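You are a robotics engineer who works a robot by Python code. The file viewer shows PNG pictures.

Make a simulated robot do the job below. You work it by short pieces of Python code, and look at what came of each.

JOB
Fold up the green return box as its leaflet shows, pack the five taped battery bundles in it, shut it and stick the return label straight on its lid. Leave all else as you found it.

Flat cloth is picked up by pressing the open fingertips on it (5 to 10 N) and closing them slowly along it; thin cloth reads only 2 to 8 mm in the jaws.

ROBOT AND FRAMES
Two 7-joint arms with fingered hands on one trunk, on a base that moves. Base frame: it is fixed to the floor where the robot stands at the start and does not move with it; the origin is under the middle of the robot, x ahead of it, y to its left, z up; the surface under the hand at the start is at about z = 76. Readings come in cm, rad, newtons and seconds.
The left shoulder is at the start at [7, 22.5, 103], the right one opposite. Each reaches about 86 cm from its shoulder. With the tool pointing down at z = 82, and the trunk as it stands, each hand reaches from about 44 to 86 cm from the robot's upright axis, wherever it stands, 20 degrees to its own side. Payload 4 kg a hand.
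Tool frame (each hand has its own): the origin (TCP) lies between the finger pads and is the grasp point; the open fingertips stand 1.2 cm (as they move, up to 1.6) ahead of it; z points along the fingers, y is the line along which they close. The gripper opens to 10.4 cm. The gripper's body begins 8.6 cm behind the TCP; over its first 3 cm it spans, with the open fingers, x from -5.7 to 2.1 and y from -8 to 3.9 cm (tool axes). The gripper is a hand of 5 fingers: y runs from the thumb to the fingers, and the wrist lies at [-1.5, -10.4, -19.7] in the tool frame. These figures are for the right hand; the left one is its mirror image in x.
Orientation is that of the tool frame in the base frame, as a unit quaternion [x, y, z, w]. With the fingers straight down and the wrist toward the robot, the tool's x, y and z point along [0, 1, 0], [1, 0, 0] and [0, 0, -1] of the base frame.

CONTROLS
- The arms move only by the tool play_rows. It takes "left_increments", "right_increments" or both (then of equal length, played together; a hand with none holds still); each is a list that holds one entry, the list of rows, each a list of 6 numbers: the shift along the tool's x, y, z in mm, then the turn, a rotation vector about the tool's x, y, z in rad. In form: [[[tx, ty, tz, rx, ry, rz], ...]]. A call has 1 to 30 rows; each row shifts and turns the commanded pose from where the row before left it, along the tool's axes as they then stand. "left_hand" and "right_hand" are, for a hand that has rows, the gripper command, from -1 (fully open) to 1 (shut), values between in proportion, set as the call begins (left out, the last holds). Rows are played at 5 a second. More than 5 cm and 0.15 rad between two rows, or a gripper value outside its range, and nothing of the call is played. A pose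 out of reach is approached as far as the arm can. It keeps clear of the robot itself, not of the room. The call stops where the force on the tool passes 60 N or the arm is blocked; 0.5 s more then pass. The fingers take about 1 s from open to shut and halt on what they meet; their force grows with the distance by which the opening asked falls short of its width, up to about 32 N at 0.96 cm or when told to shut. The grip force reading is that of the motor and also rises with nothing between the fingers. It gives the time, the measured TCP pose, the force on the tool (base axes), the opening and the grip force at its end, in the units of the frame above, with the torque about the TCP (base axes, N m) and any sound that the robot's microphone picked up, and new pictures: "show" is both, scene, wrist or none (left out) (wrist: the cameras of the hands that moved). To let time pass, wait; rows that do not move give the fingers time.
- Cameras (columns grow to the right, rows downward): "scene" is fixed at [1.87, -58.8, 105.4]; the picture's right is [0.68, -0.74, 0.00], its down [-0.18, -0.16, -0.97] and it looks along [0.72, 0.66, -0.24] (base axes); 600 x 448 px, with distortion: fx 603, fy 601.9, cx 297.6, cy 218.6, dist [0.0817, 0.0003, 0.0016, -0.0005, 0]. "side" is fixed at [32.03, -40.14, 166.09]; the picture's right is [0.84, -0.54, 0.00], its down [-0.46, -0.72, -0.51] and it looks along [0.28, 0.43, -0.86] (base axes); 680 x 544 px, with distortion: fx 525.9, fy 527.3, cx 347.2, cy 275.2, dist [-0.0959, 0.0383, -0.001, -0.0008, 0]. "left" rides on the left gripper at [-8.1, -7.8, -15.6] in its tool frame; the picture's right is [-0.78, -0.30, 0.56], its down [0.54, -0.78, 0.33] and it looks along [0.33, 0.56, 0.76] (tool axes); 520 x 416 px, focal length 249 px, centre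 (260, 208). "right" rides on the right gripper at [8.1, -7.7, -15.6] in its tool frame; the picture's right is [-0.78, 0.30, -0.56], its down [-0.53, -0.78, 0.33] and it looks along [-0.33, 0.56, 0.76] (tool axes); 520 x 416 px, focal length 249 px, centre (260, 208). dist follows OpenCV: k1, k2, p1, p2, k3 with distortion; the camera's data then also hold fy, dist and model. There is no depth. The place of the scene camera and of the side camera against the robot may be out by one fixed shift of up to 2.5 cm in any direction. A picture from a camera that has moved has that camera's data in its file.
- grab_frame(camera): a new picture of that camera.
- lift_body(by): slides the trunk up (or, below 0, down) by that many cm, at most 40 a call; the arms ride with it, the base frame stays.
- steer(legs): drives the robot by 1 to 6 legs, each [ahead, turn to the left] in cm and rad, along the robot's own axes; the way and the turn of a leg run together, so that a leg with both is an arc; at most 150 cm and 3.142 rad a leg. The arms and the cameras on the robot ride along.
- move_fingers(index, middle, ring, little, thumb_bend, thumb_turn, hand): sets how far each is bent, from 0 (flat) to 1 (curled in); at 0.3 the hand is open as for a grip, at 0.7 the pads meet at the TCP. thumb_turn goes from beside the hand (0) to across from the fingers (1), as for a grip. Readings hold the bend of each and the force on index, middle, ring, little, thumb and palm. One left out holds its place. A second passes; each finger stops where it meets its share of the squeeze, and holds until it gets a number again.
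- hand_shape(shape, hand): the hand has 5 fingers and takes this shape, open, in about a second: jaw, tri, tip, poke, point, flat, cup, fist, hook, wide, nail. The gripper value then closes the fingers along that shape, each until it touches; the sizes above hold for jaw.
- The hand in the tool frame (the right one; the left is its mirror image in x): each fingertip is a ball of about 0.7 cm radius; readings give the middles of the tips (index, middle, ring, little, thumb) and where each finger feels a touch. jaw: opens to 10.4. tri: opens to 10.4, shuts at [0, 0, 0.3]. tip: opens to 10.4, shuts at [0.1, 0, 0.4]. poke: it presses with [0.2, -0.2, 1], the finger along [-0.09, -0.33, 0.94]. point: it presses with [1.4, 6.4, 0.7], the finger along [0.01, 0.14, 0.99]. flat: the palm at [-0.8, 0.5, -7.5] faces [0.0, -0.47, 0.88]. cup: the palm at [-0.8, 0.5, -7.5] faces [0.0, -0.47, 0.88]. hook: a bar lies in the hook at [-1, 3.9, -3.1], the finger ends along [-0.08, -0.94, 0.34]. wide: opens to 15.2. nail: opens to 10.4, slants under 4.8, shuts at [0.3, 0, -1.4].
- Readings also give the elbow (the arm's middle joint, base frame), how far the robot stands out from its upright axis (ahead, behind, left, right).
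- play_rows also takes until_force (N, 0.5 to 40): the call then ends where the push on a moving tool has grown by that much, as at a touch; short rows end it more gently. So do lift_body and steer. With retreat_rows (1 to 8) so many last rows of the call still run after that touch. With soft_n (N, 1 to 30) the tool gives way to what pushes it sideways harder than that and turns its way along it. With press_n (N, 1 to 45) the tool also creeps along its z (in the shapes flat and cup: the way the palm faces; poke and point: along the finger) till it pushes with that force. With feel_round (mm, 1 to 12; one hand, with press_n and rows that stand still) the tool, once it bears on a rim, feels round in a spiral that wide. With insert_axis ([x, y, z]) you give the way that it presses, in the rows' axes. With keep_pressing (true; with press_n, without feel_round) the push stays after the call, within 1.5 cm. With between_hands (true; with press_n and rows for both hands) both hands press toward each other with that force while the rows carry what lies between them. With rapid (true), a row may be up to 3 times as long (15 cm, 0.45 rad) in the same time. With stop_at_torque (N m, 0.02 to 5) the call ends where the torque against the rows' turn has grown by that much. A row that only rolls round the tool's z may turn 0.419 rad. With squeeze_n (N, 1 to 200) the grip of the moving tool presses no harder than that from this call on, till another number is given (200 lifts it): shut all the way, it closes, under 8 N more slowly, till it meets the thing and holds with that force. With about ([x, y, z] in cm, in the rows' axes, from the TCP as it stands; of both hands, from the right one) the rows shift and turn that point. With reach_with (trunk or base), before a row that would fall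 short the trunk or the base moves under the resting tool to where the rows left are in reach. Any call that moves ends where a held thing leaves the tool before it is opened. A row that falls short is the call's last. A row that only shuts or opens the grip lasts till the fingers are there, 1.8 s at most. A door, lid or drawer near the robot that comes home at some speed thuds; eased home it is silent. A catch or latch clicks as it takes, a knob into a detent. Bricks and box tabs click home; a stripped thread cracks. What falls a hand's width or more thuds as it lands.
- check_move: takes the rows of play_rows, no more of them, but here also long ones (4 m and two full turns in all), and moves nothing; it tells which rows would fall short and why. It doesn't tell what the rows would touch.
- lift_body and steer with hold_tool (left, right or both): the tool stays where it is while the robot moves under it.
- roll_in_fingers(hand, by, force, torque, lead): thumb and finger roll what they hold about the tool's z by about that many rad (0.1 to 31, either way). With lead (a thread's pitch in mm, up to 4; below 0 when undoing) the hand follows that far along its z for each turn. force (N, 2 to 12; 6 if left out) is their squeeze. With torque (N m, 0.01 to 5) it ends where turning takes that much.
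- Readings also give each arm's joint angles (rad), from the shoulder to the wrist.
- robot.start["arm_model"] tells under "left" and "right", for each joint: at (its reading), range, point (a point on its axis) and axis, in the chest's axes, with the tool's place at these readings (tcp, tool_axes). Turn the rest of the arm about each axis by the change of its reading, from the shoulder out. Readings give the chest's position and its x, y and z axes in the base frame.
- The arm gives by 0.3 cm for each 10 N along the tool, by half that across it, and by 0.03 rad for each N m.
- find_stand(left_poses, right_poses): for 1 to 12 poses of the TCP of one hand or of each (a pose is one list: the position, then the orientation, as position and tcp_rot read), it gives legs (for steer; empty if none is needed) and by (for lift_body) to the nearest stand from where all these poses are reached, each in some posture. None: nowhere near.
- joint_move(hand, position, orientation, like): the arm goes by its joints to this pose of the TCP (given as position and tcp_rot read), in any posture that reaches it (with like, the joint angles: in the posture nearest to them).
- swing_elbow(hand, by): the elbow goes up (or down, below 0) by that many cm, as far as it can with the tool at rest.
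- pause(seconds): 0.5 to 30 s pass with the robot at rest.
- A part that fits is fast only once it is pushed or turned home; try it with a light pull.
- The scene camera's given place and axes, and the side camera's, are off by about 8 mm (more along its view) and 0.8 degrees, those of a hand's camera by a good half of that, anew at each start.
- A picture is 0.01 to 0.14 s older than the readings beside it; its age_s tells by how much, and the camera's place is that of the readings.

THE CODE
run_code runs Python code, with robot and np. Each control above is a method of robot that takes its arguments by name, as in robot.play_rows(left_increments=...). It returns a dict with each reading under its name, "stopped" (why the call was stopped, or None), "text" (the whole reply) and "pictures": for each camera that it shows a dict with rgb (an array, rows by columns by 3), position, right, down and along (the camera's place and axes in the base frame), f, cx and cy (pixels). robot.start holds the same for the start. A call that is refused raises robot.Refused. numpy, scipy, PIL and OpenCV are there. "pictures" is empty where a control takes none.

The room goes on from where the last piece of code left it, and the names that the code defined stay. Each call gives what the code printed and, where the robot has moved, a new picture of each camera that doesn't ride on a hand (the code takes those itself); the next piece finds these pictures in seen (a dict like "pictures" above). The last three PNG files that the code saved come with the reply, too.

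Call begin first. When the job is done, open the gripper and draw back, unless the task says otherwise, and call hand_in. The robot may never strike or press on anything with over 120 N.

Request:
begin()

```text
The code runs in /workdir/runs/start0.
t: 0.0
left_position: [42.7, 56.46, 95.49]
left_tcp_rot: [0.708, 0.707, 0.0, 0.001]
left_contact_force: [0.9, 0.5, 0.0]
left_moment: [-0.02, 0.02, 0.01]
left_grip_width: 10.36
left_grasp_force: 0.1
left_shape: jaw
left_bend: [0.3, 0.3, 0.3, 0.3, 0.3, 0.97]
left_finger forces: [0.0, 0.0, 0.1, 0.1, 0.0, 0.0]
left_fingertips: [[-0.59, 5.8, 0.27], [1.15, 5.83, 0.46], [2.73, 6.0, 0.01], [4.29, 5.67, -1.95], [-0.02, -5.95, 0.24]]
left_joint angles: [-0.258, 1.361, 0.874, 1.705, 1.438, -1.548, -0.028]
left_elbow: [6.92, 55.16, 97.43]
right_position: [44.63, -14.18, 102.31]
right_tcp_rot: [0.707, 0.708, -0.001, 0.0]
right_contact_force: [0.2, 0.8, 0.1]
right_moment: [0.02, 0.0, 0.01]
right_grip_width: 10.35
right_grasp_force: 0.1
right_shape: jaw
right_bend: [0.3, 0.3, 0.3, 0.3, 0.3, 0.97]
right_finger forces: [0.0, 0.0, 0.0, 0.1, 0.0, 0.1]
right_fingertips: [[0.59, 5.79, 0.32], [-1.07, 5.96, 0.34], [-2.76, 5.86, -0.01], [-4.37, 5.71, -1.95], [-0.01, -5.93, 0.25]]
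right_joint angles: [1.625, 0.681, -0.92, 2.154, 1.304, -2.011, 1.262]
right_elbow: [33.27, -41.88, 105.62]
trunk travel left (down, up): [-52.5, 41.5]
robot x, y, heading: [-0.1, -0.06, -0.0]
stands out: [52.3, 27.0, 62.7, 49.7]
chest position: [0.06, 0.02, 102.91]
chest axes: [[1.0, 0.0, -0.0001], [0.0, 1.0, -0.0001], [0.0001, 0.0001, 1.0]]
at 0 s; pictures: scene, side
```

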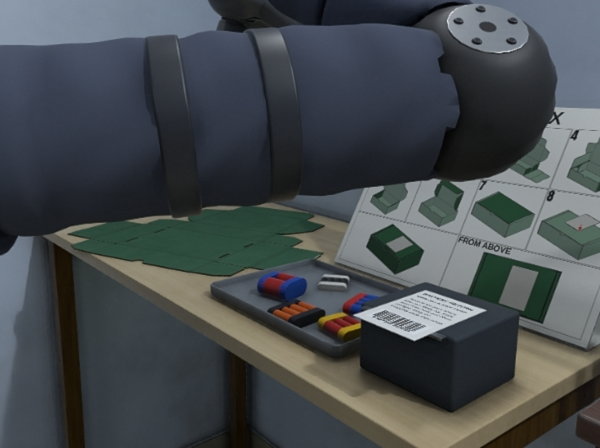

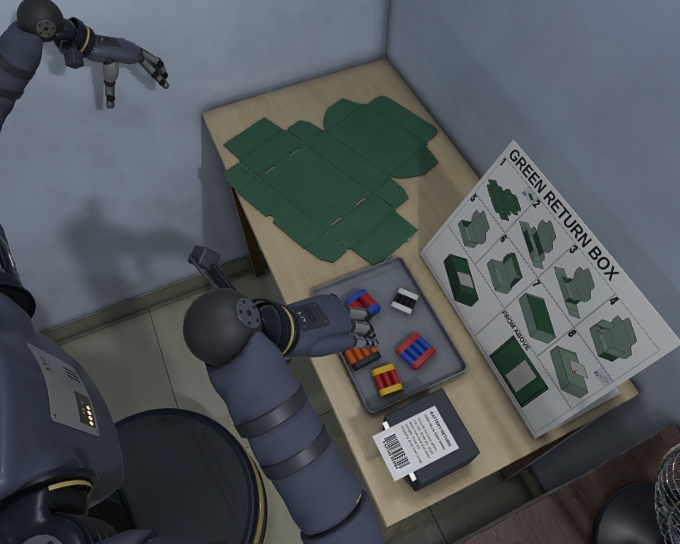

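```python
from PIL import Image
import cv2, time
print(robot.start.keys())
print(robot.start['arm_model'])
for k,v in robot.start['pictures'].items():
    print(k,{a:b for a,b in v.items() if a!='rgb'})
def save(p,name,scale=1,crop=None):
    a=p['rgb'] if isinstance(p,dict) else p
    if crop: a=a[crop[1]:crop[3],crop[0]:crop[2]]
    im=Image.fromarray(np.asarray(a,dtype=np.uint8))
    if scale!=1: im=im.resize((int(im.width*scale),int(im.height*scale)),Image.BICUBIC)
    im.save(name)
r=robot.grab_frame(camera='right')
print(r.keys()); print(r['text'])
pr=r['pictures']['right']
save(pr,'r.png',2)
pl=robot.grab_frame(camera='left')['pictures']['left']
save(pl,'l.png',2)
save(robot.start['pictures']['side'],'s.png',3,(400,120,680,450))
```

```text
dict_keys(['stopped', 'text', 't', 'left_position', 'left_tcp_rot', 'left_contact_force', 'left_moment', 'left_grip_width', 'left_grasp_force', 'left_shape', 'left_bend', 'left_finger forces', 'left_fingertips', 'left_joint angles', 'left_elbow', 'right_position', 'right_tcp_rot', 'right_contact_force', 'right_moment', 'right_grip_width', 'right_grasp_force', 'right_shape', 'right_bend', 'right_finger forces', 'right_fingertips', 'right_joint angles', 'right_elbow', 'trunk travel left (down, up)', 'robot x, y, heading', 'stands out', 'chest position', 'chest axes', 'pictures', 'arm_model'])
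{'left': {'at': [-0.25796, 1.36136, 0.87354, 1.70449, 1.43745, -1.54776, -0.02793], 'range': [[-1.15192, 2.96706], [-0.40143, 2.56563], [-2.56563, 2.56563], [0.03491, 2.51327], [-2.86234, 2.86234], [-2.00713, 2.00713], [-3.00197, 3.00197]], 'point': [[6.99, 15.48, 0.01], [6.99, 22.48, 0.01], [6.46, 32.17, -1.98], [6.86, 55.08, -5.5], [15.03, 57.34, 0.04], [32.14, 57.92, 12.33], [35.45, 57.92, 7.94]], 'axis': [[0.0, -1.0, -0.0001], [0.9669, 0.0, -0.255], [0.053, -0.9782, 0.2009], [0.5812, -0.1334, -0.8028], [-0.8119, -0.0275, -0.5832], [0.0221, -0.9996, 0.0164], [-0.6019, -0.0002, 0.7986]], 'slides': [False, False, False, False, False, False, False], 'tcp': [42.59, 56.42, -7.39], 'tool_axes': [[0.0002, 1.0, 0.0004], [1.0, -0.0002, 0.0001], [0.0001, 0.0004, -1.0]]}, 'right': {'at': [1.6242, 0.68068, -0.91979, 2.15321, 1.30324, -2.0101, 1.26257], 'range': [[-1.15192, 2.96706], [-0.40143, 2.56563], [-2.56563, 2.56563], [0.03491, 2.51327], [-2.86234, 2.86234], [-2.00713, 2.00713], [-3.00197, 3.00197]], 'point': [[6.99, -15.52, 0.01], [6.99, -22.52, 0.0], [14.67, -28.75, 0.42], [33.53, -42.05, 2.64], [34.98, -33.86, 8.41], [34.21, -15.68, 19.06], [37.52, -15.68, 14.66]], 'axis': [[0.0, -1.0, -0.0001], [0.0536, 0.0001, -0.9986], [0.776, -0.6293, 0.0415], [-0.4234, -0.471, 0.7739], [-0.0366, 0.8624, 0.5049], [0.761, -0.3034, 0.5734], [0.6018, 0.0, -0.7987]], 'slides': [False, False, False, False, False, False, False], 'tcp': [44.65, -14.18, -0.67], 'tool_axes': [[0.0001, 1.0, 0.0001], [1.0, -0.0001, -0.0001], [-0.0001, 0.0001, -1.0]]}}
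scene {'position': array([  1.87, -58.8 , 105.4 ]), 'right': array([ 0.6757, -0.7372,  0.    ]), 'down': array([-0.177 , -0.1622, -0.9708]), 'along': array([ 0.7157,  0.6559, -0.2401]), 'f': 603.0, 'cx': 297.6, 'cy': 218.6, 'fy': 601.9, 'dist': array([ 0.0817,  0.0003,  0.0016, -0.0005,  0.    ]), 'model': 'radial', 'age_s': 0.093}
right {'position': array([ 36.97,  -6.04, 117.8 ]), 'right': array([ 0.2976, -0.7757,  0.5566]), 'down': array([-0.7759, -0.5361, -0.3325]), 'along': array([ 0.5562, -0.3329, -0.7614]), 'f': 249.2, 'cx': 260.0, 'cy': 208.0, 'age_s': 0.042}
left {'position': array([ 34.94,  48.27, 111.3 ]), 'right': array([-0.2968, -0.7748, -0.5583]), 'down': array([-0.7767,  0.536 , -0.331 ]), 'along': array([ 0.5557,  0.3354, -0.7608]), 'f': 249.2, 'cx': 260.0, 'cy': 208.0, 'age_s': 0.036}
side {'position': array([ 32.03, -40.14, 166.09]), 'right': array([ 0.8442, -0.536 ,  0.    ]), 'down': array([-0.46  , -0.7246, -0.5131]), 'along': array([ 0.275 ,  0.4332, -0.8583]), 'f': 525.9, 'cx': 347.2, 'cy': 275.2, 'fy': 527.3, 'dist': array([-0.0959,  0.0383, -0.001 , -0.0008,  0.    ]), 'model': 'radial', 'age_s': 0.082}
dict_keys(['stopped', 'text', 'taken', 'pictures'])
taken
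at 0 s; pictures: r.png, l.png, s.png
```

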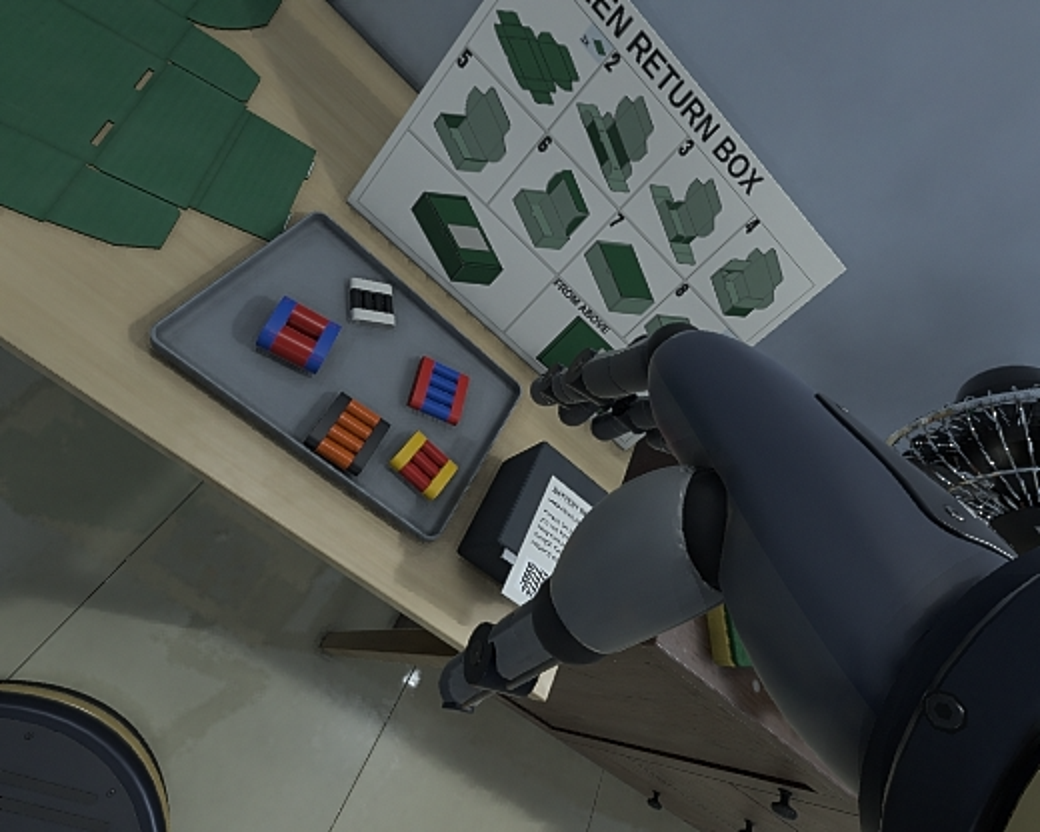

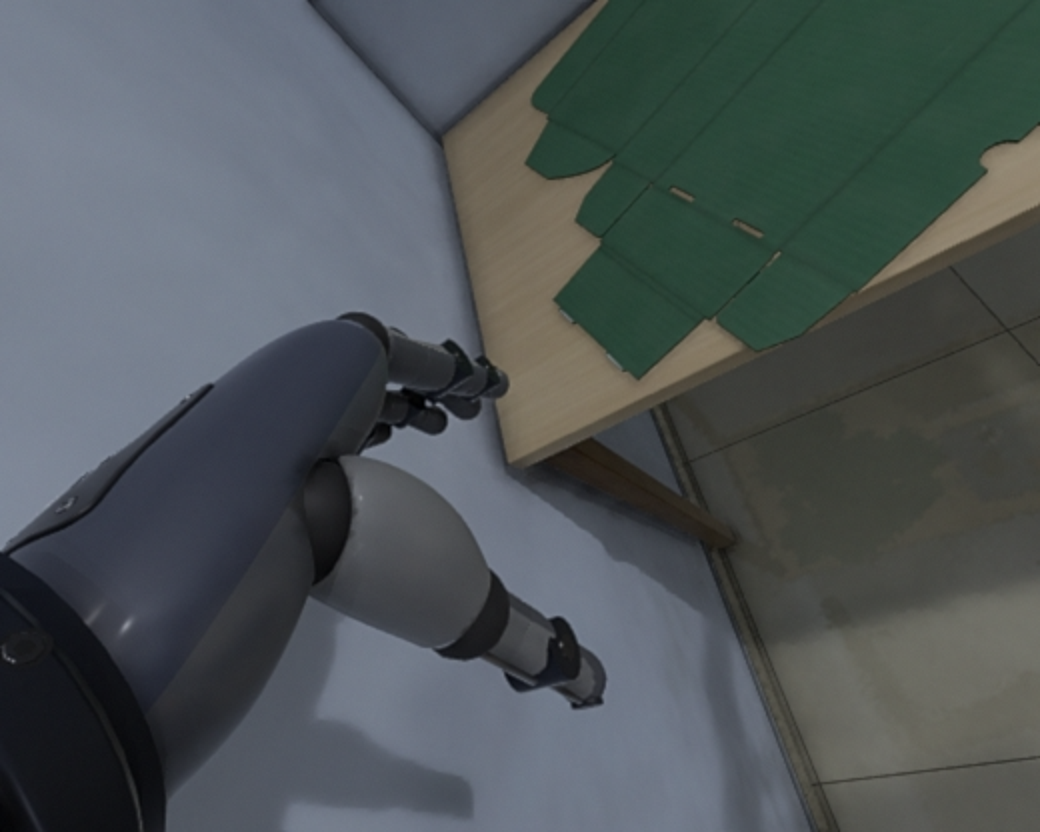

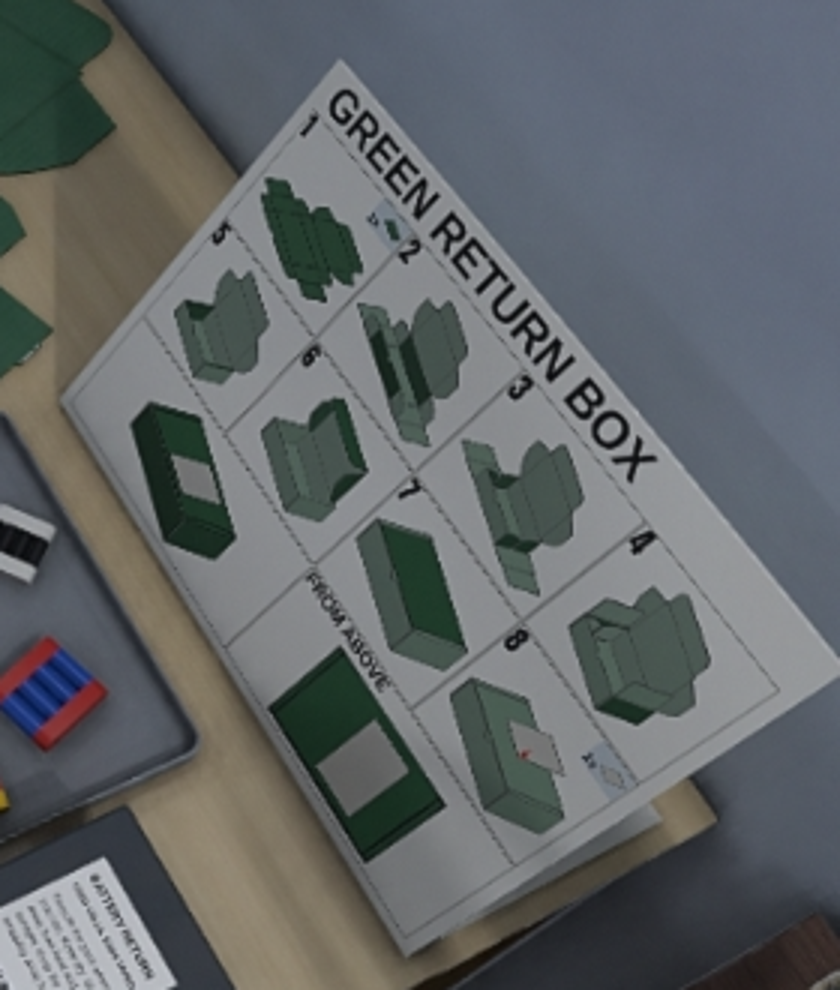

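```python
from scipy.spatial.transform import Rotation as Rot
from PIL import ImageDraw
np.set_printoptions(precision=2,suppress=True,linewidth=160)
def camR(p):
    return np.array([p['right'],p['down'],p['along']],float)
def camK(p):
    return np.array([[p['f'],0,p['cx']],[0,p.get('fy',p['f']),p['cy']],[0,0,1]],float)
def camD(p):
    return np.array(p.get('dist',np.zeros(5)),float)
def proj(p,P):
    P=np.asarray(P,float); sh=P.shape[:-1]
    c=(P.reshape(-1,3)-p['position'])@camR(p).T
    z=c[:,2]; z=np.where(z<1e-3,1e-3,z)
    x=c[:,0]/z; y=c[:,1]/z
    k1,k2,p1,p2,k3=camD(p); r2=x*x+y*y
    rad=1+k1*r2+k2*r2*r2+k3*r2**3
    xd=x*rad+2*p1*x*y+p2*(r2+2*x*x); yd=y*rad+p1*(r2+2*y*y)+2*p2*x*y
    K=camK(p)
    return np.stack([K[0,0]*xd+K[0,2],K[1,1]*yd+K[1,2]],-1).reshape(*sh,2)
def ray(p,uv):
    n=cv2.undistortPoints(np.array(uv,float).reshape(1,1,2),camK(p),camD(p)).ravel()
    d=np.array([n[0],n[1],1])@camR(p)
    return d/np.linalg.norm(d)
def onz(p,uv,z):
    d=ray(p,uv); o=np.array(p['position']); return o+d*(z-o[2])/d[2]
def tri(obs):
    A=np.zeros((3,3));b=np.zeros(3)
    for p,uv in obs:
        d=ray(p,uv);M=np.eye(3)-np.outer(d,d);A+=M;b+=M@p['position']
    X=np.linalg.solve(A,b)
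    return X,[np.round(proj(p,X)-uv,1) for p,uv in obs]
def ortho(p,z,xr,yr,s=12,name=None,grid=5):
    # picture: up = +x, left=+y
    xs=np.arange(xr[1],xr[0],-1/s); ys=np.arange(yr[1],yr[0],-1/s)
    X,Y=np.meshgrid(xs,ys,indexing='ij')
    uv=proj(p,np.stack([X,Y,np.full_like(X,z)],-1)).astype(np.float32)
    im=cv2.remap(np.asarray(p['rgb'],np.uint8),uv[...,0],uv[...,1],cv2.INTER_CUBIC)
    I=Image.fromarray(im)
    if grid:
        d=ImageDraw.Draw(I)
        for x in range(int(np.ceil(xr[0]/grid))*grid,int(xr[1])+1,grid):
            for y in range(int(np.ceil(yr[0]/grid))*grid,int(yr[1])+1,grid):
                u=(yr[1]-y)*s; v=(xr[1]-x)*s
                d.line([u-3,v,u+3,v],fill=(255,255,0)); d.line([u,v-3,u,v+3],fill=(255,255,0))
            d.text((2,(xr[1]-x)*s-5),str(x),fill=(255,255,0))
        for y in range(int(np.ceil(yr[0]/grid))*grid,int(yr[1])+1,grid):
            d.text(((yr[1]-y)*s-5,2),str(y),fill=(255,255,0))
    if name: I.save(name)
    return I
side0=robot.start['pictures']['side']; scene0=robot.start['pictures']['scene']
ortho(side0,76,(35,100),(-40,70),12,'o1.png')
# leaflet rectification
src=np.float32([[513,140],[682,343],[535,438],[421,254]])
dst=np.float32([[0,0],[1200,0],[1200,900],[0,900]])
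H=cv2.getPerspectiveTransform(src,dst)
Image.fromarray(cv2.warpPerspective(np.asarray(side0['rgb'],np.uint8),H,(1200,900),flags=cv2.INTER_CUBIC)).save('leaf.png')
```

```text
at 0 s; pictures: o1.png, leaf.png
```

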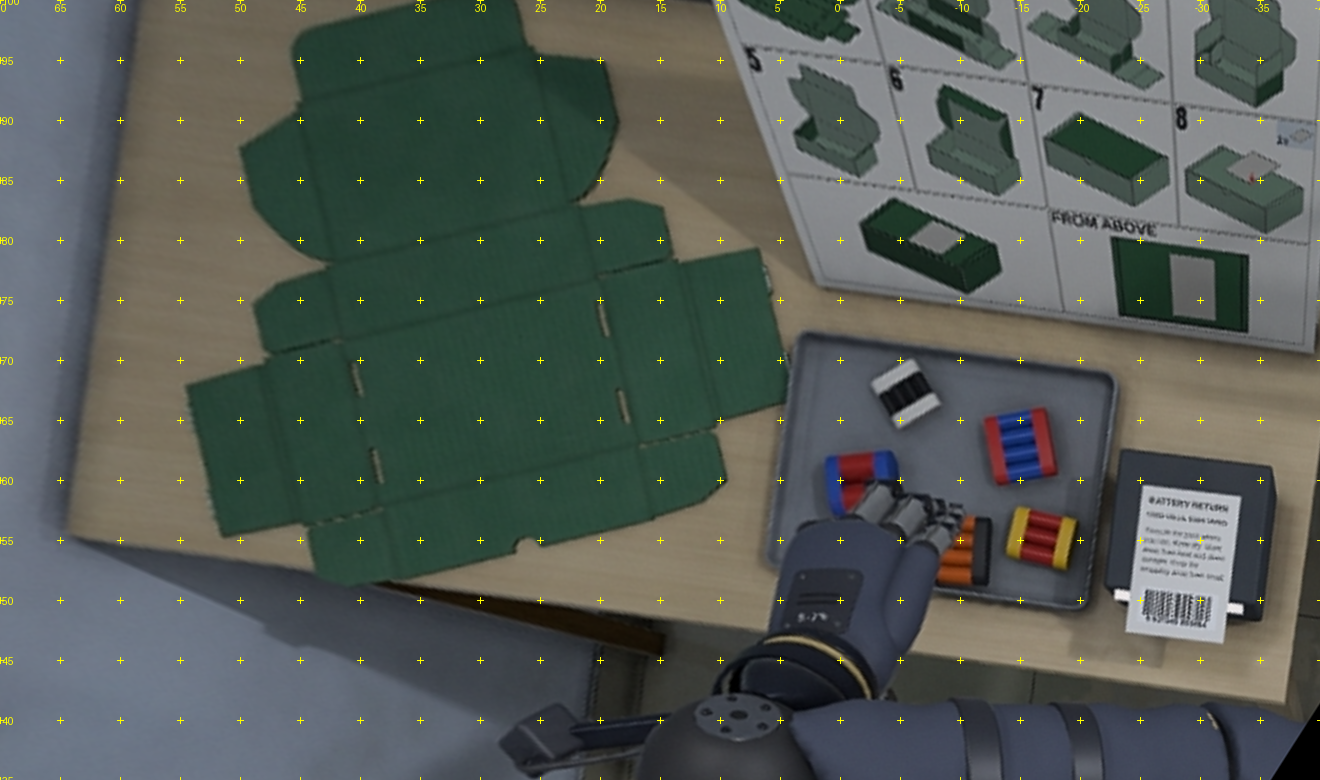

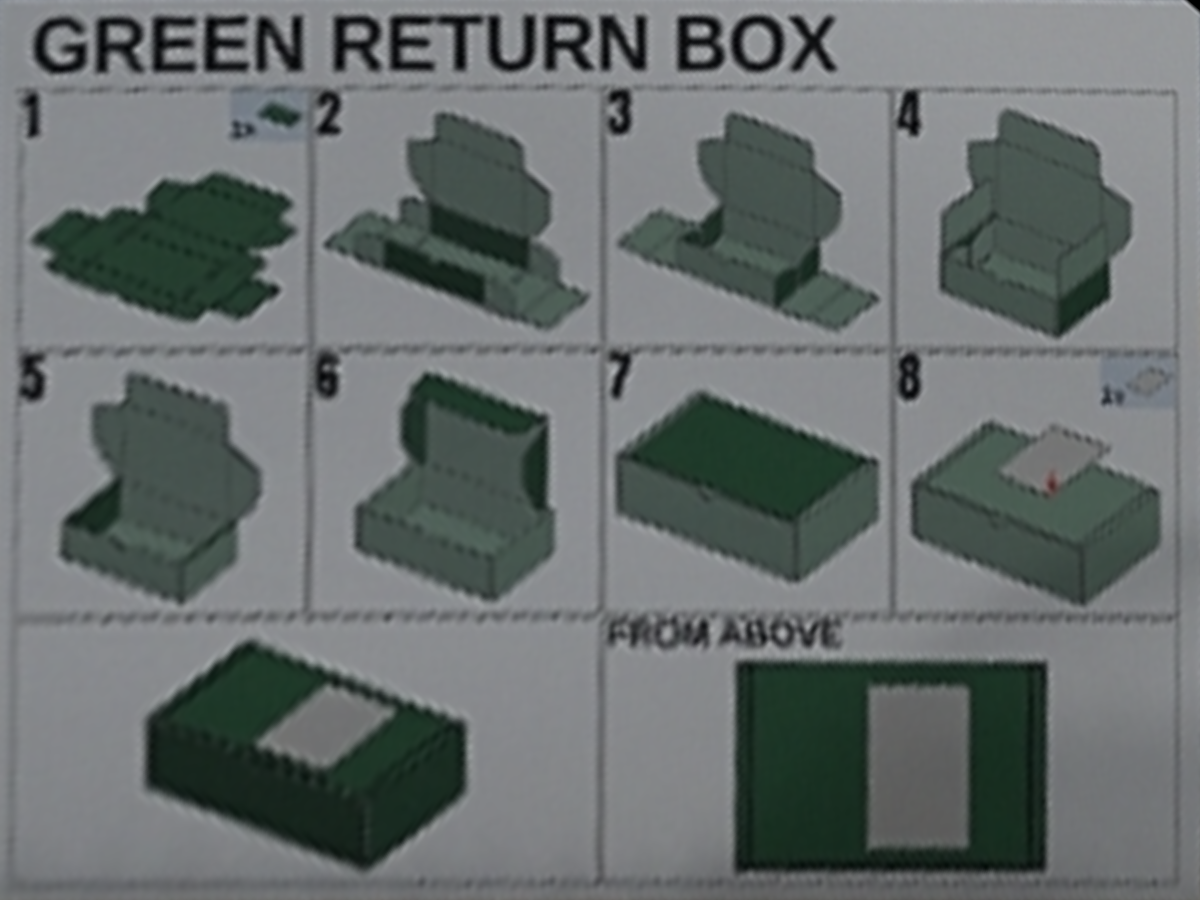

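```python
S=dict(robot.start)
def upd(r):
    global S
    for k,v in r.items():
        if k not in('pictures',): S[k]=v
    return r
def pose(h):
    return np.array(S[h+'_position'],float),Rot.from_quat(S[h+'_tcp_rot'])
def brief(r,hs=('left','right')):
    print('t',r.get('t'),'stopped:',r.get('stopped'), {k:v for k,v in r.items() if 'sound' in k or 'heard' in k})
    for h in hs:
        print(' ',h,'p',np.array(r[h+'_position']),'q',r[h+'_tcp_rot'],'F',r[h+'_contact_force'],'w',r[h+'_grip_width'],'ff',r[h+'_finger forces'])
def mkrows(p0,R0,wps,step=2.0,astep=0.12,ns=None):
    rows=[];p=np.array(p0,float);R=R0
    for i,(p1,R1) in enumerate(wps):
        p1=np.array(p1,float)
        if R1 is None: R1=R
        rv=(R.inv()*R1).as_rotvec()
        n=max(1,int(np.ceil(np.linalg.norm(p1-p)/step-1e-6)),int(np.ceil(np.linalg.norm(rv)/astep-1e-6)))
        if ns is not None: n=ns[i]
        dp=(p1-p)/n
        for k in range(n):
            Rk=R*Rot.from_rotvec(rv*k/n)
            rows.append([float(v) for v in list(Rk.inv().apply(dp)*10)+list(rv/n)])
        p=p1;R=R1
    return rows
def go(h,wps,step=2.5,astep=0.12,grip=None,quiet=False,**kw):
    p0,R0=pose(h)
    rows=mkrows(p0,R0,wps,step,astep)
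    for i in range(0,len(rows),30):
        a={h+'_increments':[rows[i:i+30]]}
        if grip is not None: a[h+'_hand']=grip
        r=upd(robot.play_rows(**a,**kw))
        if r['stopped']: break
    if not quiet: brief(r,(h,))
    return r
def chk(h,wps):
    p0,R0=pose(h)
    rows=mkrows(p0,R0,wps,1000,1000)
    r=robot.check_move(**{h+'_increments':[rows]})
    return r['text']
def Rax(y,z):
    z=np.array(z,float);z/=np.linalg.norm(z);y=np.array(y,float);y-=z*(y@z);y/=np.linalg.norm(y)
    return Rot.from_matrix(np.array([np.cross(y,z),y,z]).T)
def cam(c): return robot.grab_frame(camera=c)['pictures'][c]
save(scene0,'a.png',4,(40,170,360,300))
save(pl,'b.png',4,(240,20,520,220))
save(pr,'c.png',4,(0,0,200,150))
```

```text
at 0 s; pictures: a.png, b.png, c.png
```

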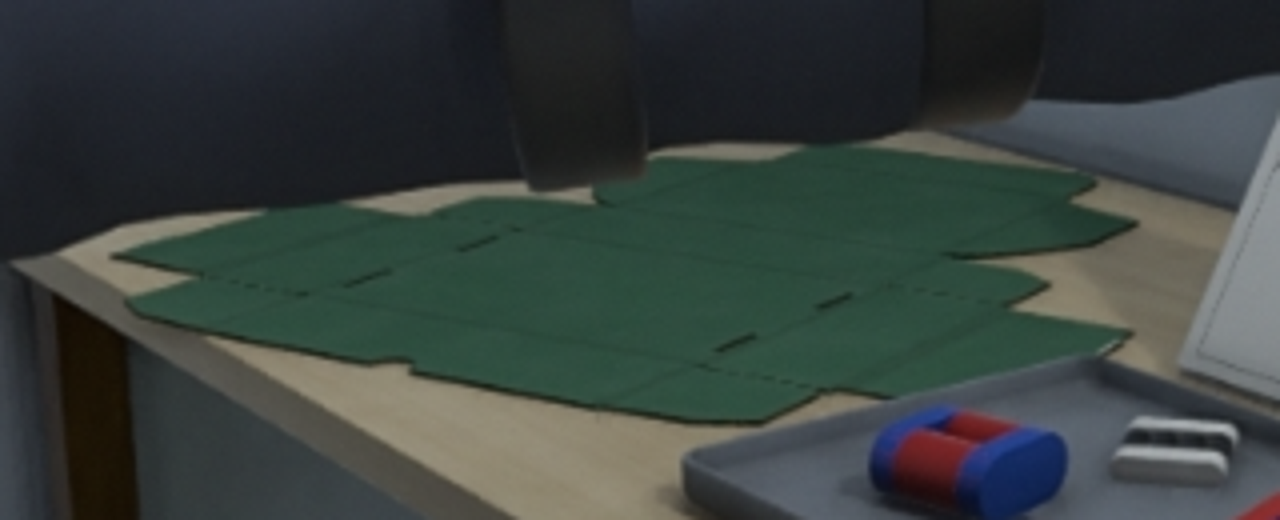

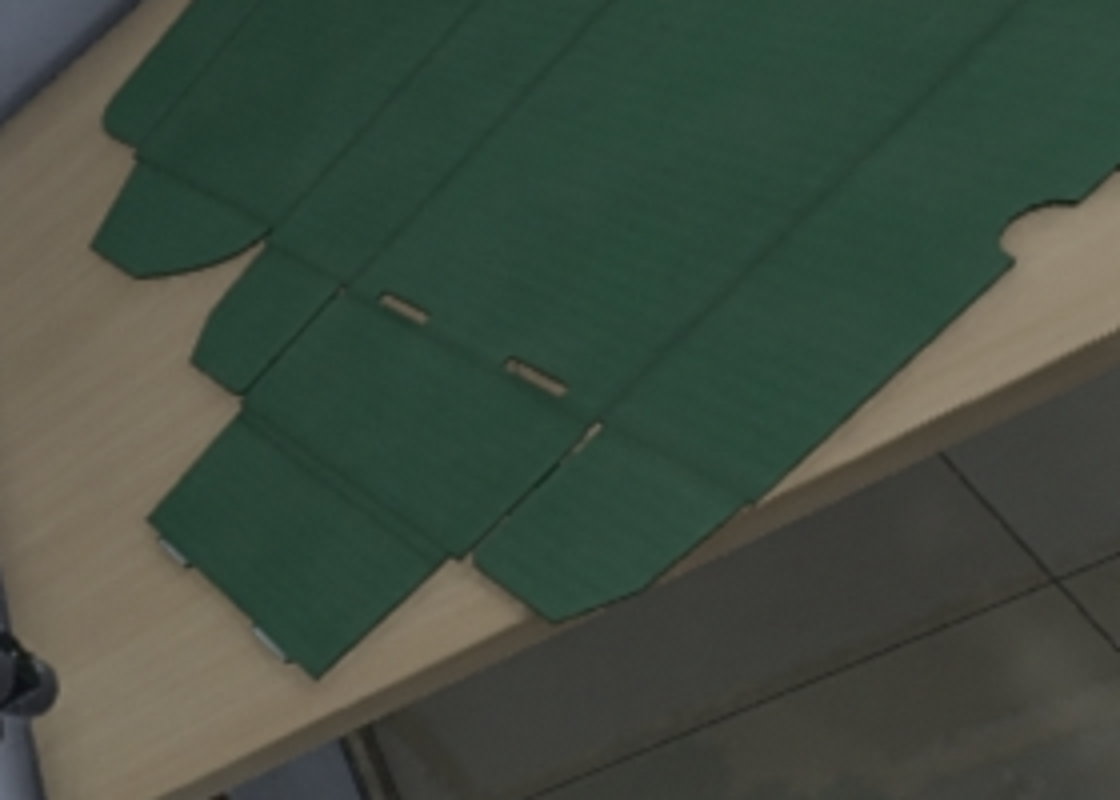

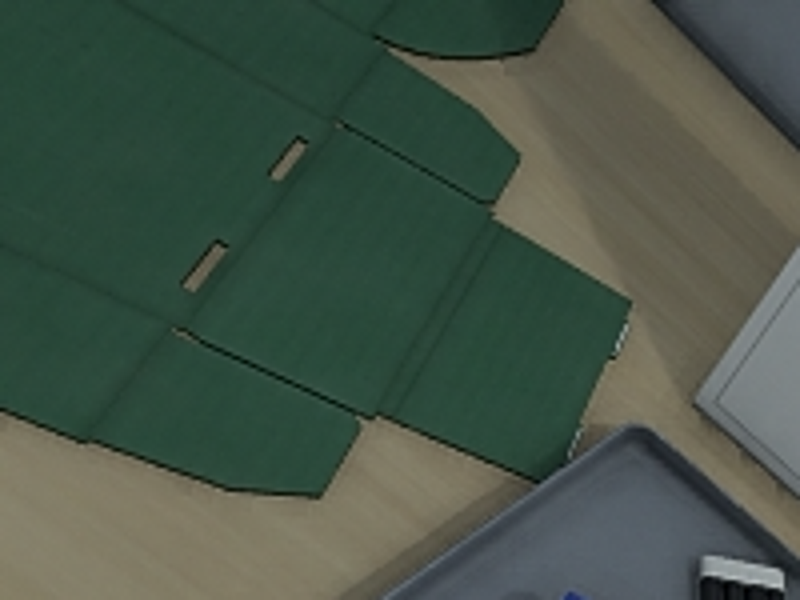

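```python
print(tri([(side0,(421,254)),(pr,(174,101.5))]))
print(tri([(side0,(682,343)),(pr,(423,134))]))
# blank corners
print(tri([(side0,(417,230)),(pr,(157.7,75.5))]))
print(tri([(side0,(224,145)),(pl,(319.2,189.5))]))
print(tri([(side0,(202,112)),(pl,(254,232))]))
ortho(pr,76,(40,95),(-30,40),14,'o1.png')
ortho(pl,76,(40,100),(5,70),14,'o2.png')
```

```text
(array([76.57,  1.87, 76.35]), [array([-0.2, -2.7]), array([0.8, 2.9])])
(array([ 85.91, -40.88, 102.36]), [array([ 0.8, -6. ]), array([-0.4,  4.2])])
(array([79.23,  7.05, 76.72]), [array([-0.5, -2.8]), array([1.3, 3.3])])
(array([56.41, 52.54, 75.41]), [array([ 1.7, -3.2]), array([4.3, 3.2])])
(array([56.58, 66.41, 75.28]), [array([ 1.1, -3.3]), array([4. , 2.5])])
at 0 s; pictures: o1.png, o2.png
```

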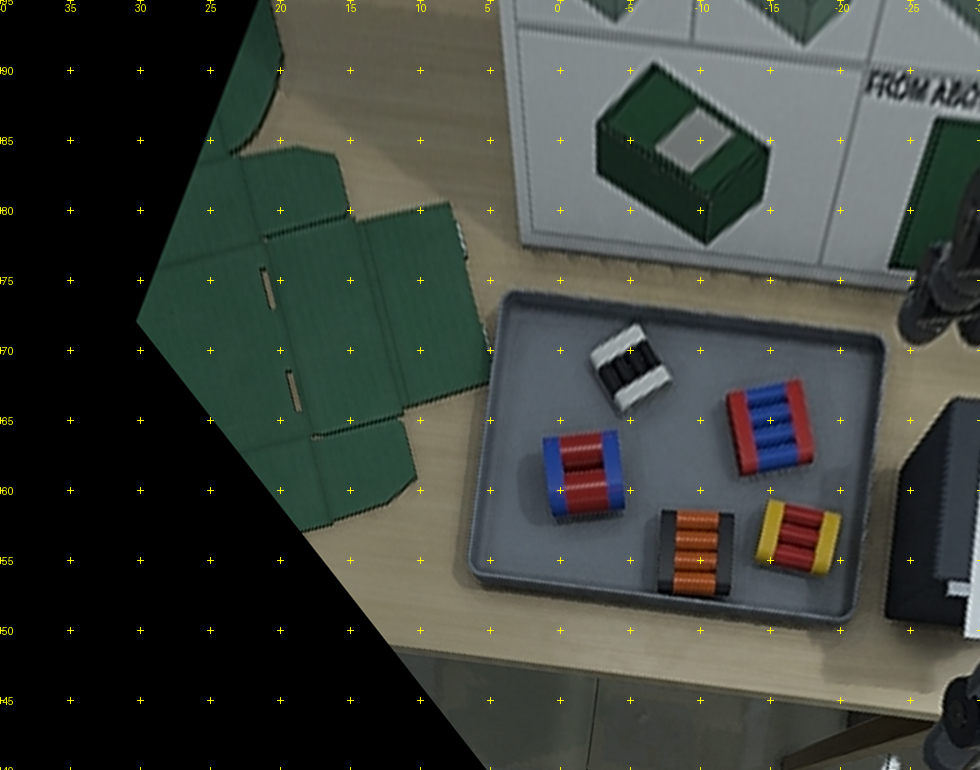

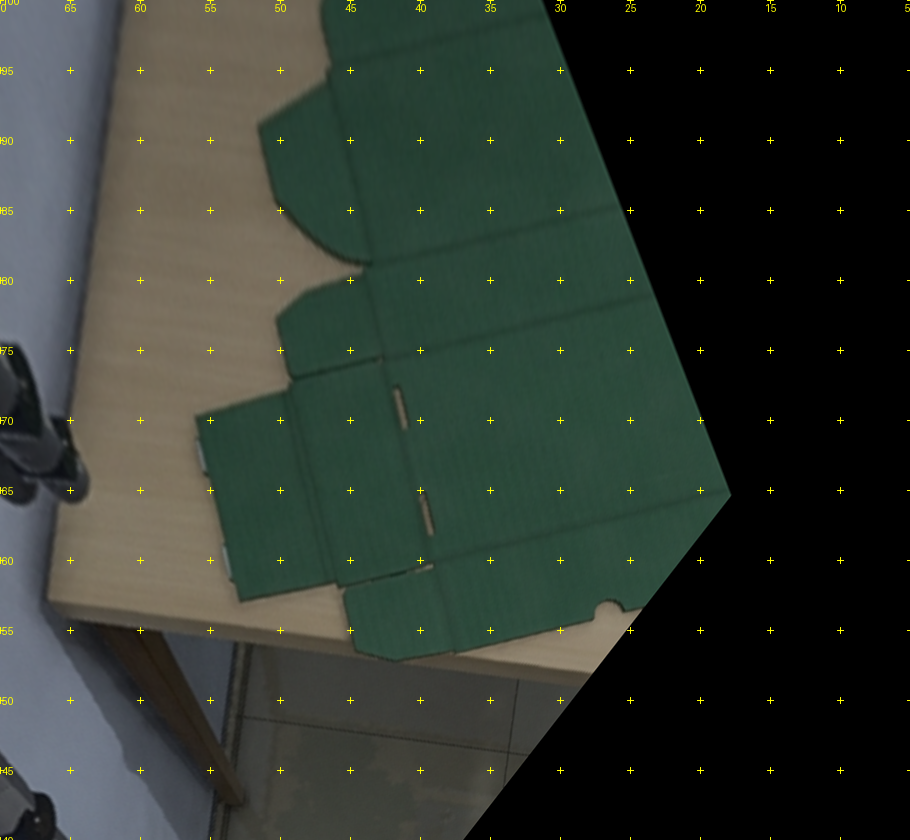

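```python
Rd=Rax([1,0,0],[0,0,-1])
print(chk('right',[((61,-27,97),Rd)]))
r=go('right',[((61,-27,97),Rd)])
pr1=cam('right'); save(pr1,'r.png',2.5)
print(r['text'])
```

```text
every row is in reach
right fingertips at the last pose, as now bent (base frame): [[66.8, -26.4, 96.7], [66.9, -28.1, 96.6], [66.9, -29.8, 97.0], [66.7, -31.3, 98.9], [55.1, -27.0, 96.8]]
t 2.4 stopped: None {}
  right p [ 61.08 -27.01  96.83] q [0.706, 0.708, -0.001, -0.001] F [-0.5, 0.9, 0.1] w 10.4 ff [0.0, 0.1, 0.0, 0.0, 0.1, 0.0]
t: 2.4
left_position: [42.7, 56.48, 95.46]
left_tcp_rot: [0.708, 0.707, 0.0, 0.001]
left_contact_force: [-0.2, 0.0, -0.6]
left_moment: [-0.02, 0.01, -0.01]
left_grip_width: 10.36
left_grasp_force: 0.1
left_shape: jaw
left_bend: [0.3, 0.3, 0.3, 0.3, 0.3, 0.97]
left_finger forces: [0.0, 0.0, 0.0, 0.1, 0.0, 0.0]
left_fingertips: [[-0.59, 5.8, 0.27], [1.15, 5.83, 0.46], [2.73, 6.0, 0.01], [4.29, 5.67, -1.95], [-0.02, -5.95, 0.24]]
left_joint angles: [-0.255, 1.368, 0.874, 1.7, 1.442, -1.552, -0.026]
left_elbow: [6.81, 55.13, 97.48]
right_position: [61.08, -27.01, 96.83]
right_tcp_rot: [0.706, 0.708, -0.001, -0.001]
right_contact_force: [-0.5, 0.9, 0.1]
right_moment: [0.0, 0.01, 0.02]
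right_grip_width: 10.4
right_grasp_force: 0.1
right_shape: jaw
right_bend: [0.3, 0.3, 0.3, 0.3, 0.3, 0.97]
right_finger forces: [0.0, 0.1, 0.0, 0.0, 0.1, 0.0]
right_fingertips: [[0.59, 5.79, 0.32], [-1.07, 5.96, 0.34], [-2.76, 5.86, -0.01], [-4.37, 5.71, -1.95], [-0.01, -5.93, 0.25]]
right_joint angles: [1.545, 0.874, -1.094, 1.655, 1.157, -1.539, 0.682]
right_elbow: [29.38, -46.79, 103.03]
right joints allow a turn about the tool's z of: [2.269, -1.92]
trunk travel left (down, up): [-52.5, 41.5]
robot x, y, heading: [-0.1, -0.06, -0.0]
stands out: [68.7, 27.0, 62.7, 54.5]
chest position: [-0.02, 0.0, 102.74]
chest axes: [[1.0, 0.0, 0.0001], [0.0, 1.0, -0.0003], [-0.0001, 0.0003, 1.0]]
at 2 s; pictures: scene, side, r.png
```

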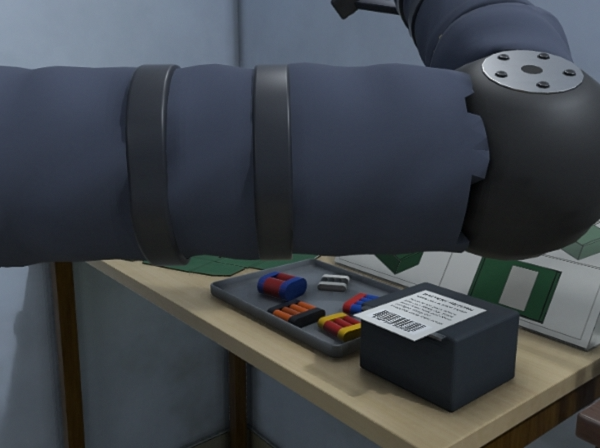

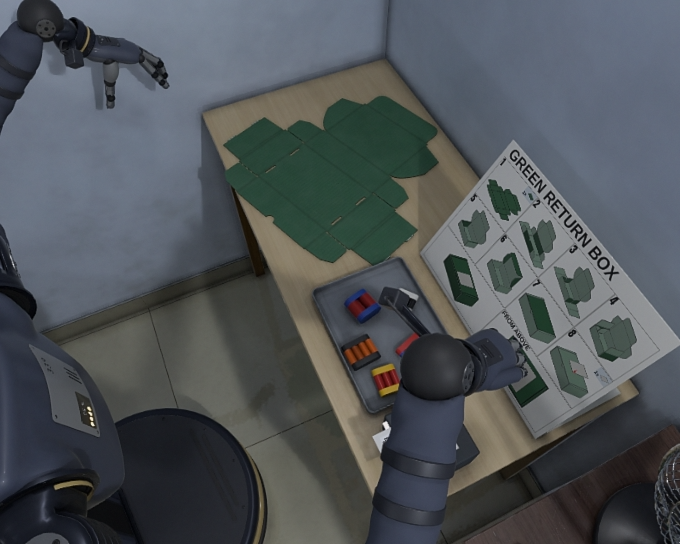

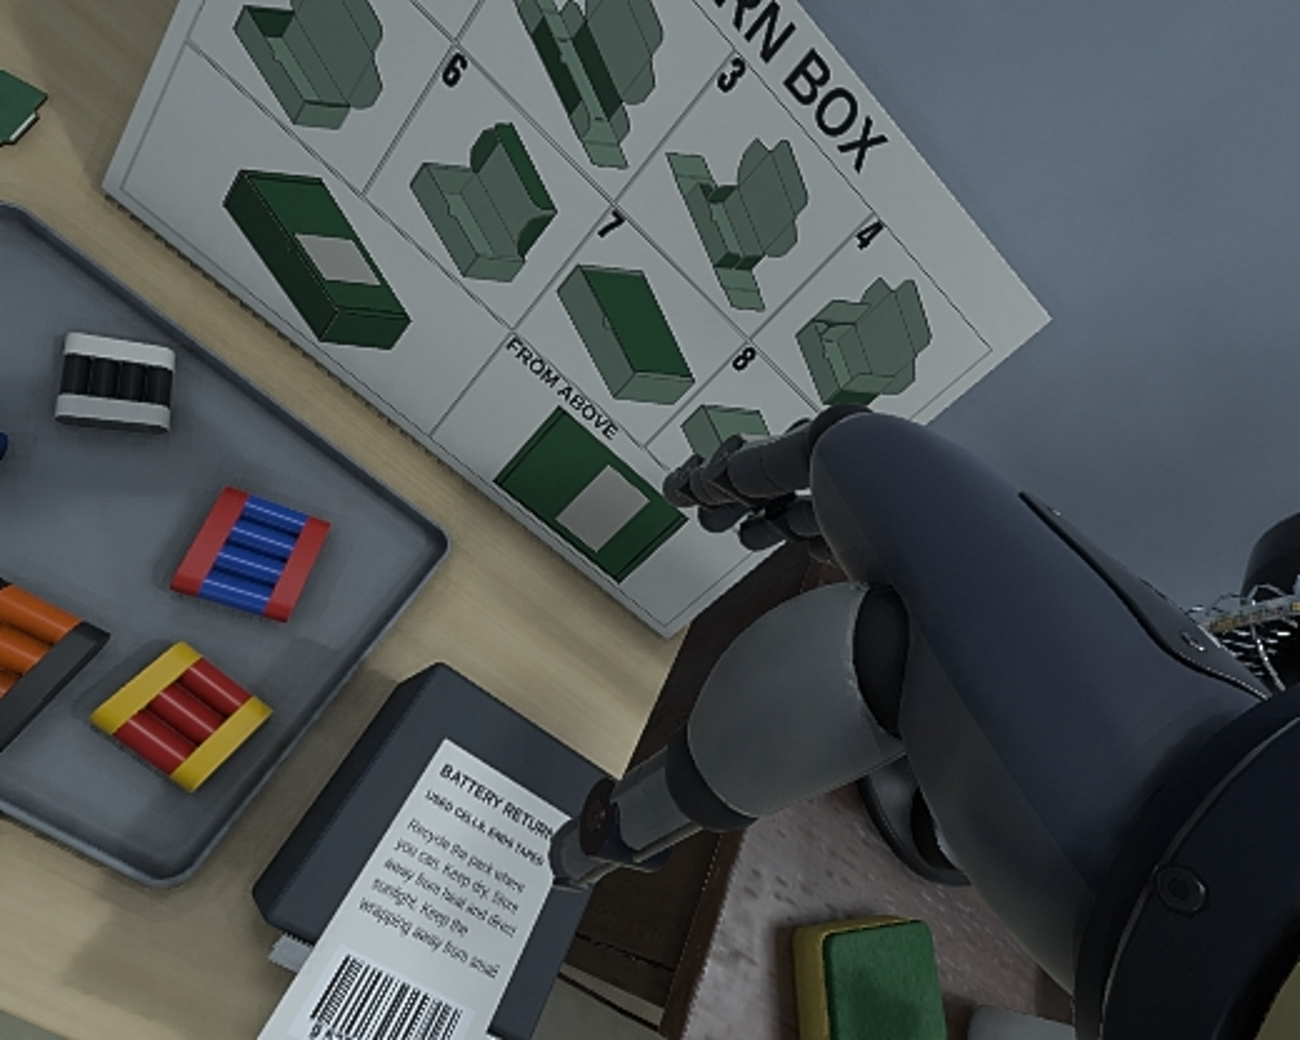

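```python
AM=robot.start['arm_model']
def fk(h,q):
    m=AM[h]; R=Rot.identity(); t=np.zeros(3); pts=[]; axs=[]
    for i in range(7):
        a=np.array(m['axis'][i]); a=a/np.linalg.norm(a); p=np.array(m['point'][i])
        pw=R.apply(p)+t; aw=R.apply(a); pts.append(pw); axs.append(aw)
        Ri=Rot.from_rotvec(aw*(q[i]-m['at'][i]))
        R=Ri*R; t=Ri.apply(t-pw)+pw
    tcp=R.apply(m['tcp'])+t
    Rt=R*Rot.from_matrix(np.array(m['tool_axes']).T)
    return tcp,Rt,np.array(pts),np.array(axs)
def chest():
    return np.array(S['chest position']),Rot.from_matrix(np.array(S['chest axes']).T)
def fkw(h,q=None):
    if q is None: q=S[h+'_joint angles']
    tcp,Rt,pts,axs=fk(h,q); c,Rc=chest()
    return Rc.apply(tcp)+c,Rc*Rt,Rc.apply(pts)+c
print(fkw('right')[0],fkw('right')[2])
src=np.float32([[105,190],[668,638],[1052,319]])/2.5
# corners: BL,BR,TR and grid points
src=np.float32([[366,194],[512,330],[748,341],[615,203]])/2.5   # (col1,row2),(col2,row2),(col3,row1),(col2,row1)
dst=np.float32([[300,620],[600,620],[900,340],[600,340]])
src=np.float32([[105,190],[668,638],[1052,319],[615,203]])/2.5
print(tri([(pr1,(105/2.5,190/2.5)),(pr,(174,101.5))]))
print(tri([(pr1,(1052/2.5,319/2.5)),(pr,(423,134))]))
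print(tri([(pr1,(668/2.5,638/2.5)),(side0,(535,438))]))
save(pr1,'r.png',7,(180,140,300,250))
save(scene0,'a.png',7,(440,230,590,340))
```

```text
[ 61.09 -26.97  97.09] [[  6.97 -15.52 102.76]
 [  6.97 -22.52 102.75]
 [ 13.32 -30.11 102.6 ]
 [ 29.52 -46.69 103.1 ]
 [ 37.23 -41.84 107.51]
 [ 50.65 -28.5  116.82]
 [ 53.96 -28.49 112.42]]
(array([77.48,  2.41, 75.92]), [array([-0. , -0.1]), array([-0. ,  0.1])])
(array([106.24, -54.12,  96.75]), [array([-0.2,  0.1]), array([ 0.2, -0.1])])
(array([ 71.16, -39.29,  76.53]), [array([-1.4,  3.4]), array([ 2.6, -2.7])])
at 2 s; pictures: r.png, a.png
```

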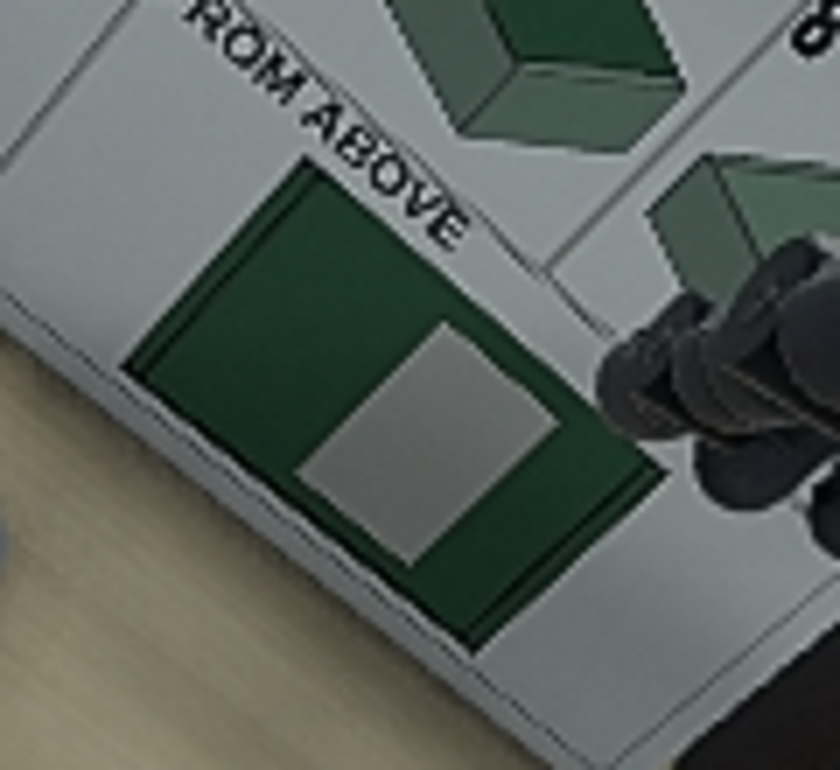

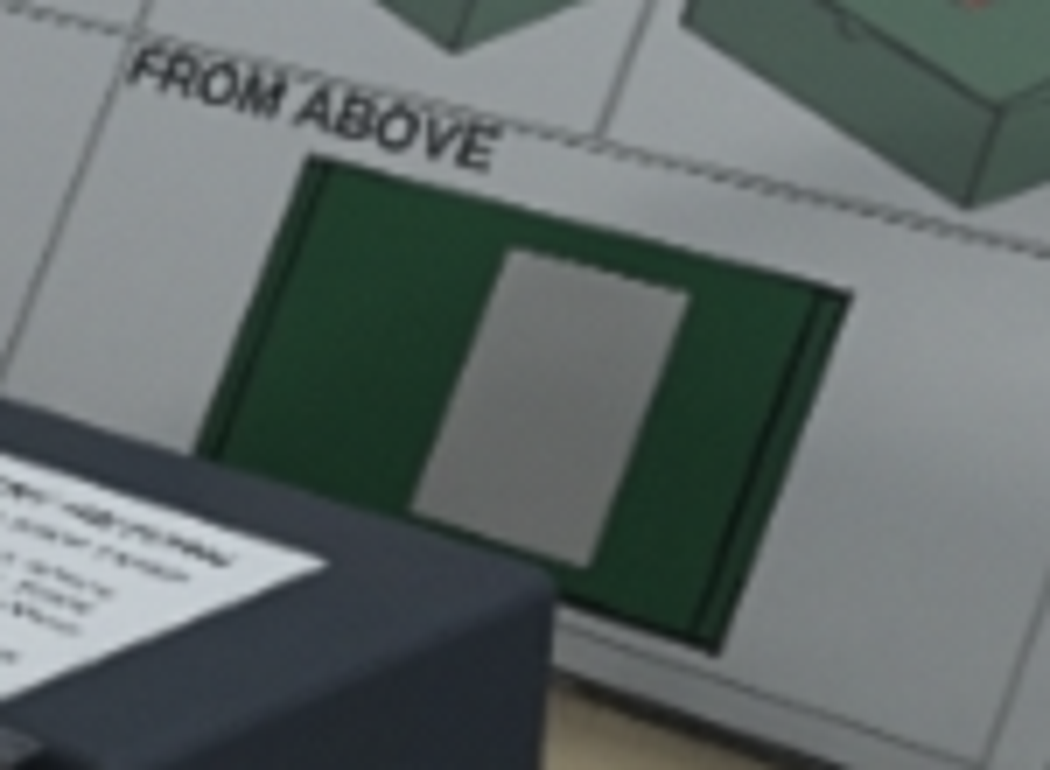

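```python
H=cv2.getPerspectiveTransform(np.float32([(307,157),(668,474),(474,655),(122,368)]),np.float32([(-11,7.4),(11,7.4),(11,-7.4),(-11,-7.4)]))
print(cv2.perspectiveTransform(np.float32([[(444,321),(559,424),(410,568),(296,472)]]),H))
r=go('right',[((48,-14,102),Rd)])
print(chk('left',[((50,25,100),Rd)]))
r=go('left',[((50,25,100),Rd)])
print(S['left_elbow'],S['stands out'])
pl1=cam('left'); save(pl1,'l.png',2)
```

```text
[[[-1.61  5.71]
  [ 5.6   5.6 ]
  [ 5.54 -5.82]
  [-1.73 -5.72]]]
t 4.5 stopped: None {}
  right p [ 48.07 -13.86 102.04] q [0.708, 0.706, 0.001, 0.002] F [0.4, 0.0, -0.3] w 10.4 ff [0.0, 0.0, 0.1, 0.0, 0.0, 0.0]
every row is in reach
left fingertips at the last pose, as now bent (base frame): [[55.7, 24.5, 99.6], [55.8, 26.2, 99.5], [55.9, 27.9, 99.9], [55.6, 29.3, 101.8], [44.0, 25.0, 99.7]]
t 7.7 stopped: None {}
  left p [49.86 25.14 99.75] q [0.706, 0.708, 0.0, -0.003] F [-0.1, 0.2, 0.4] w 10.36 ff [0.0, 0.0, 0.0, 0.0, 0.1, 0.1]
[17.71, 48.55, 119.84] [57.5, 27.0, 56.6, 50.6]
at 8 s; pictures: scene, side, l.png
```

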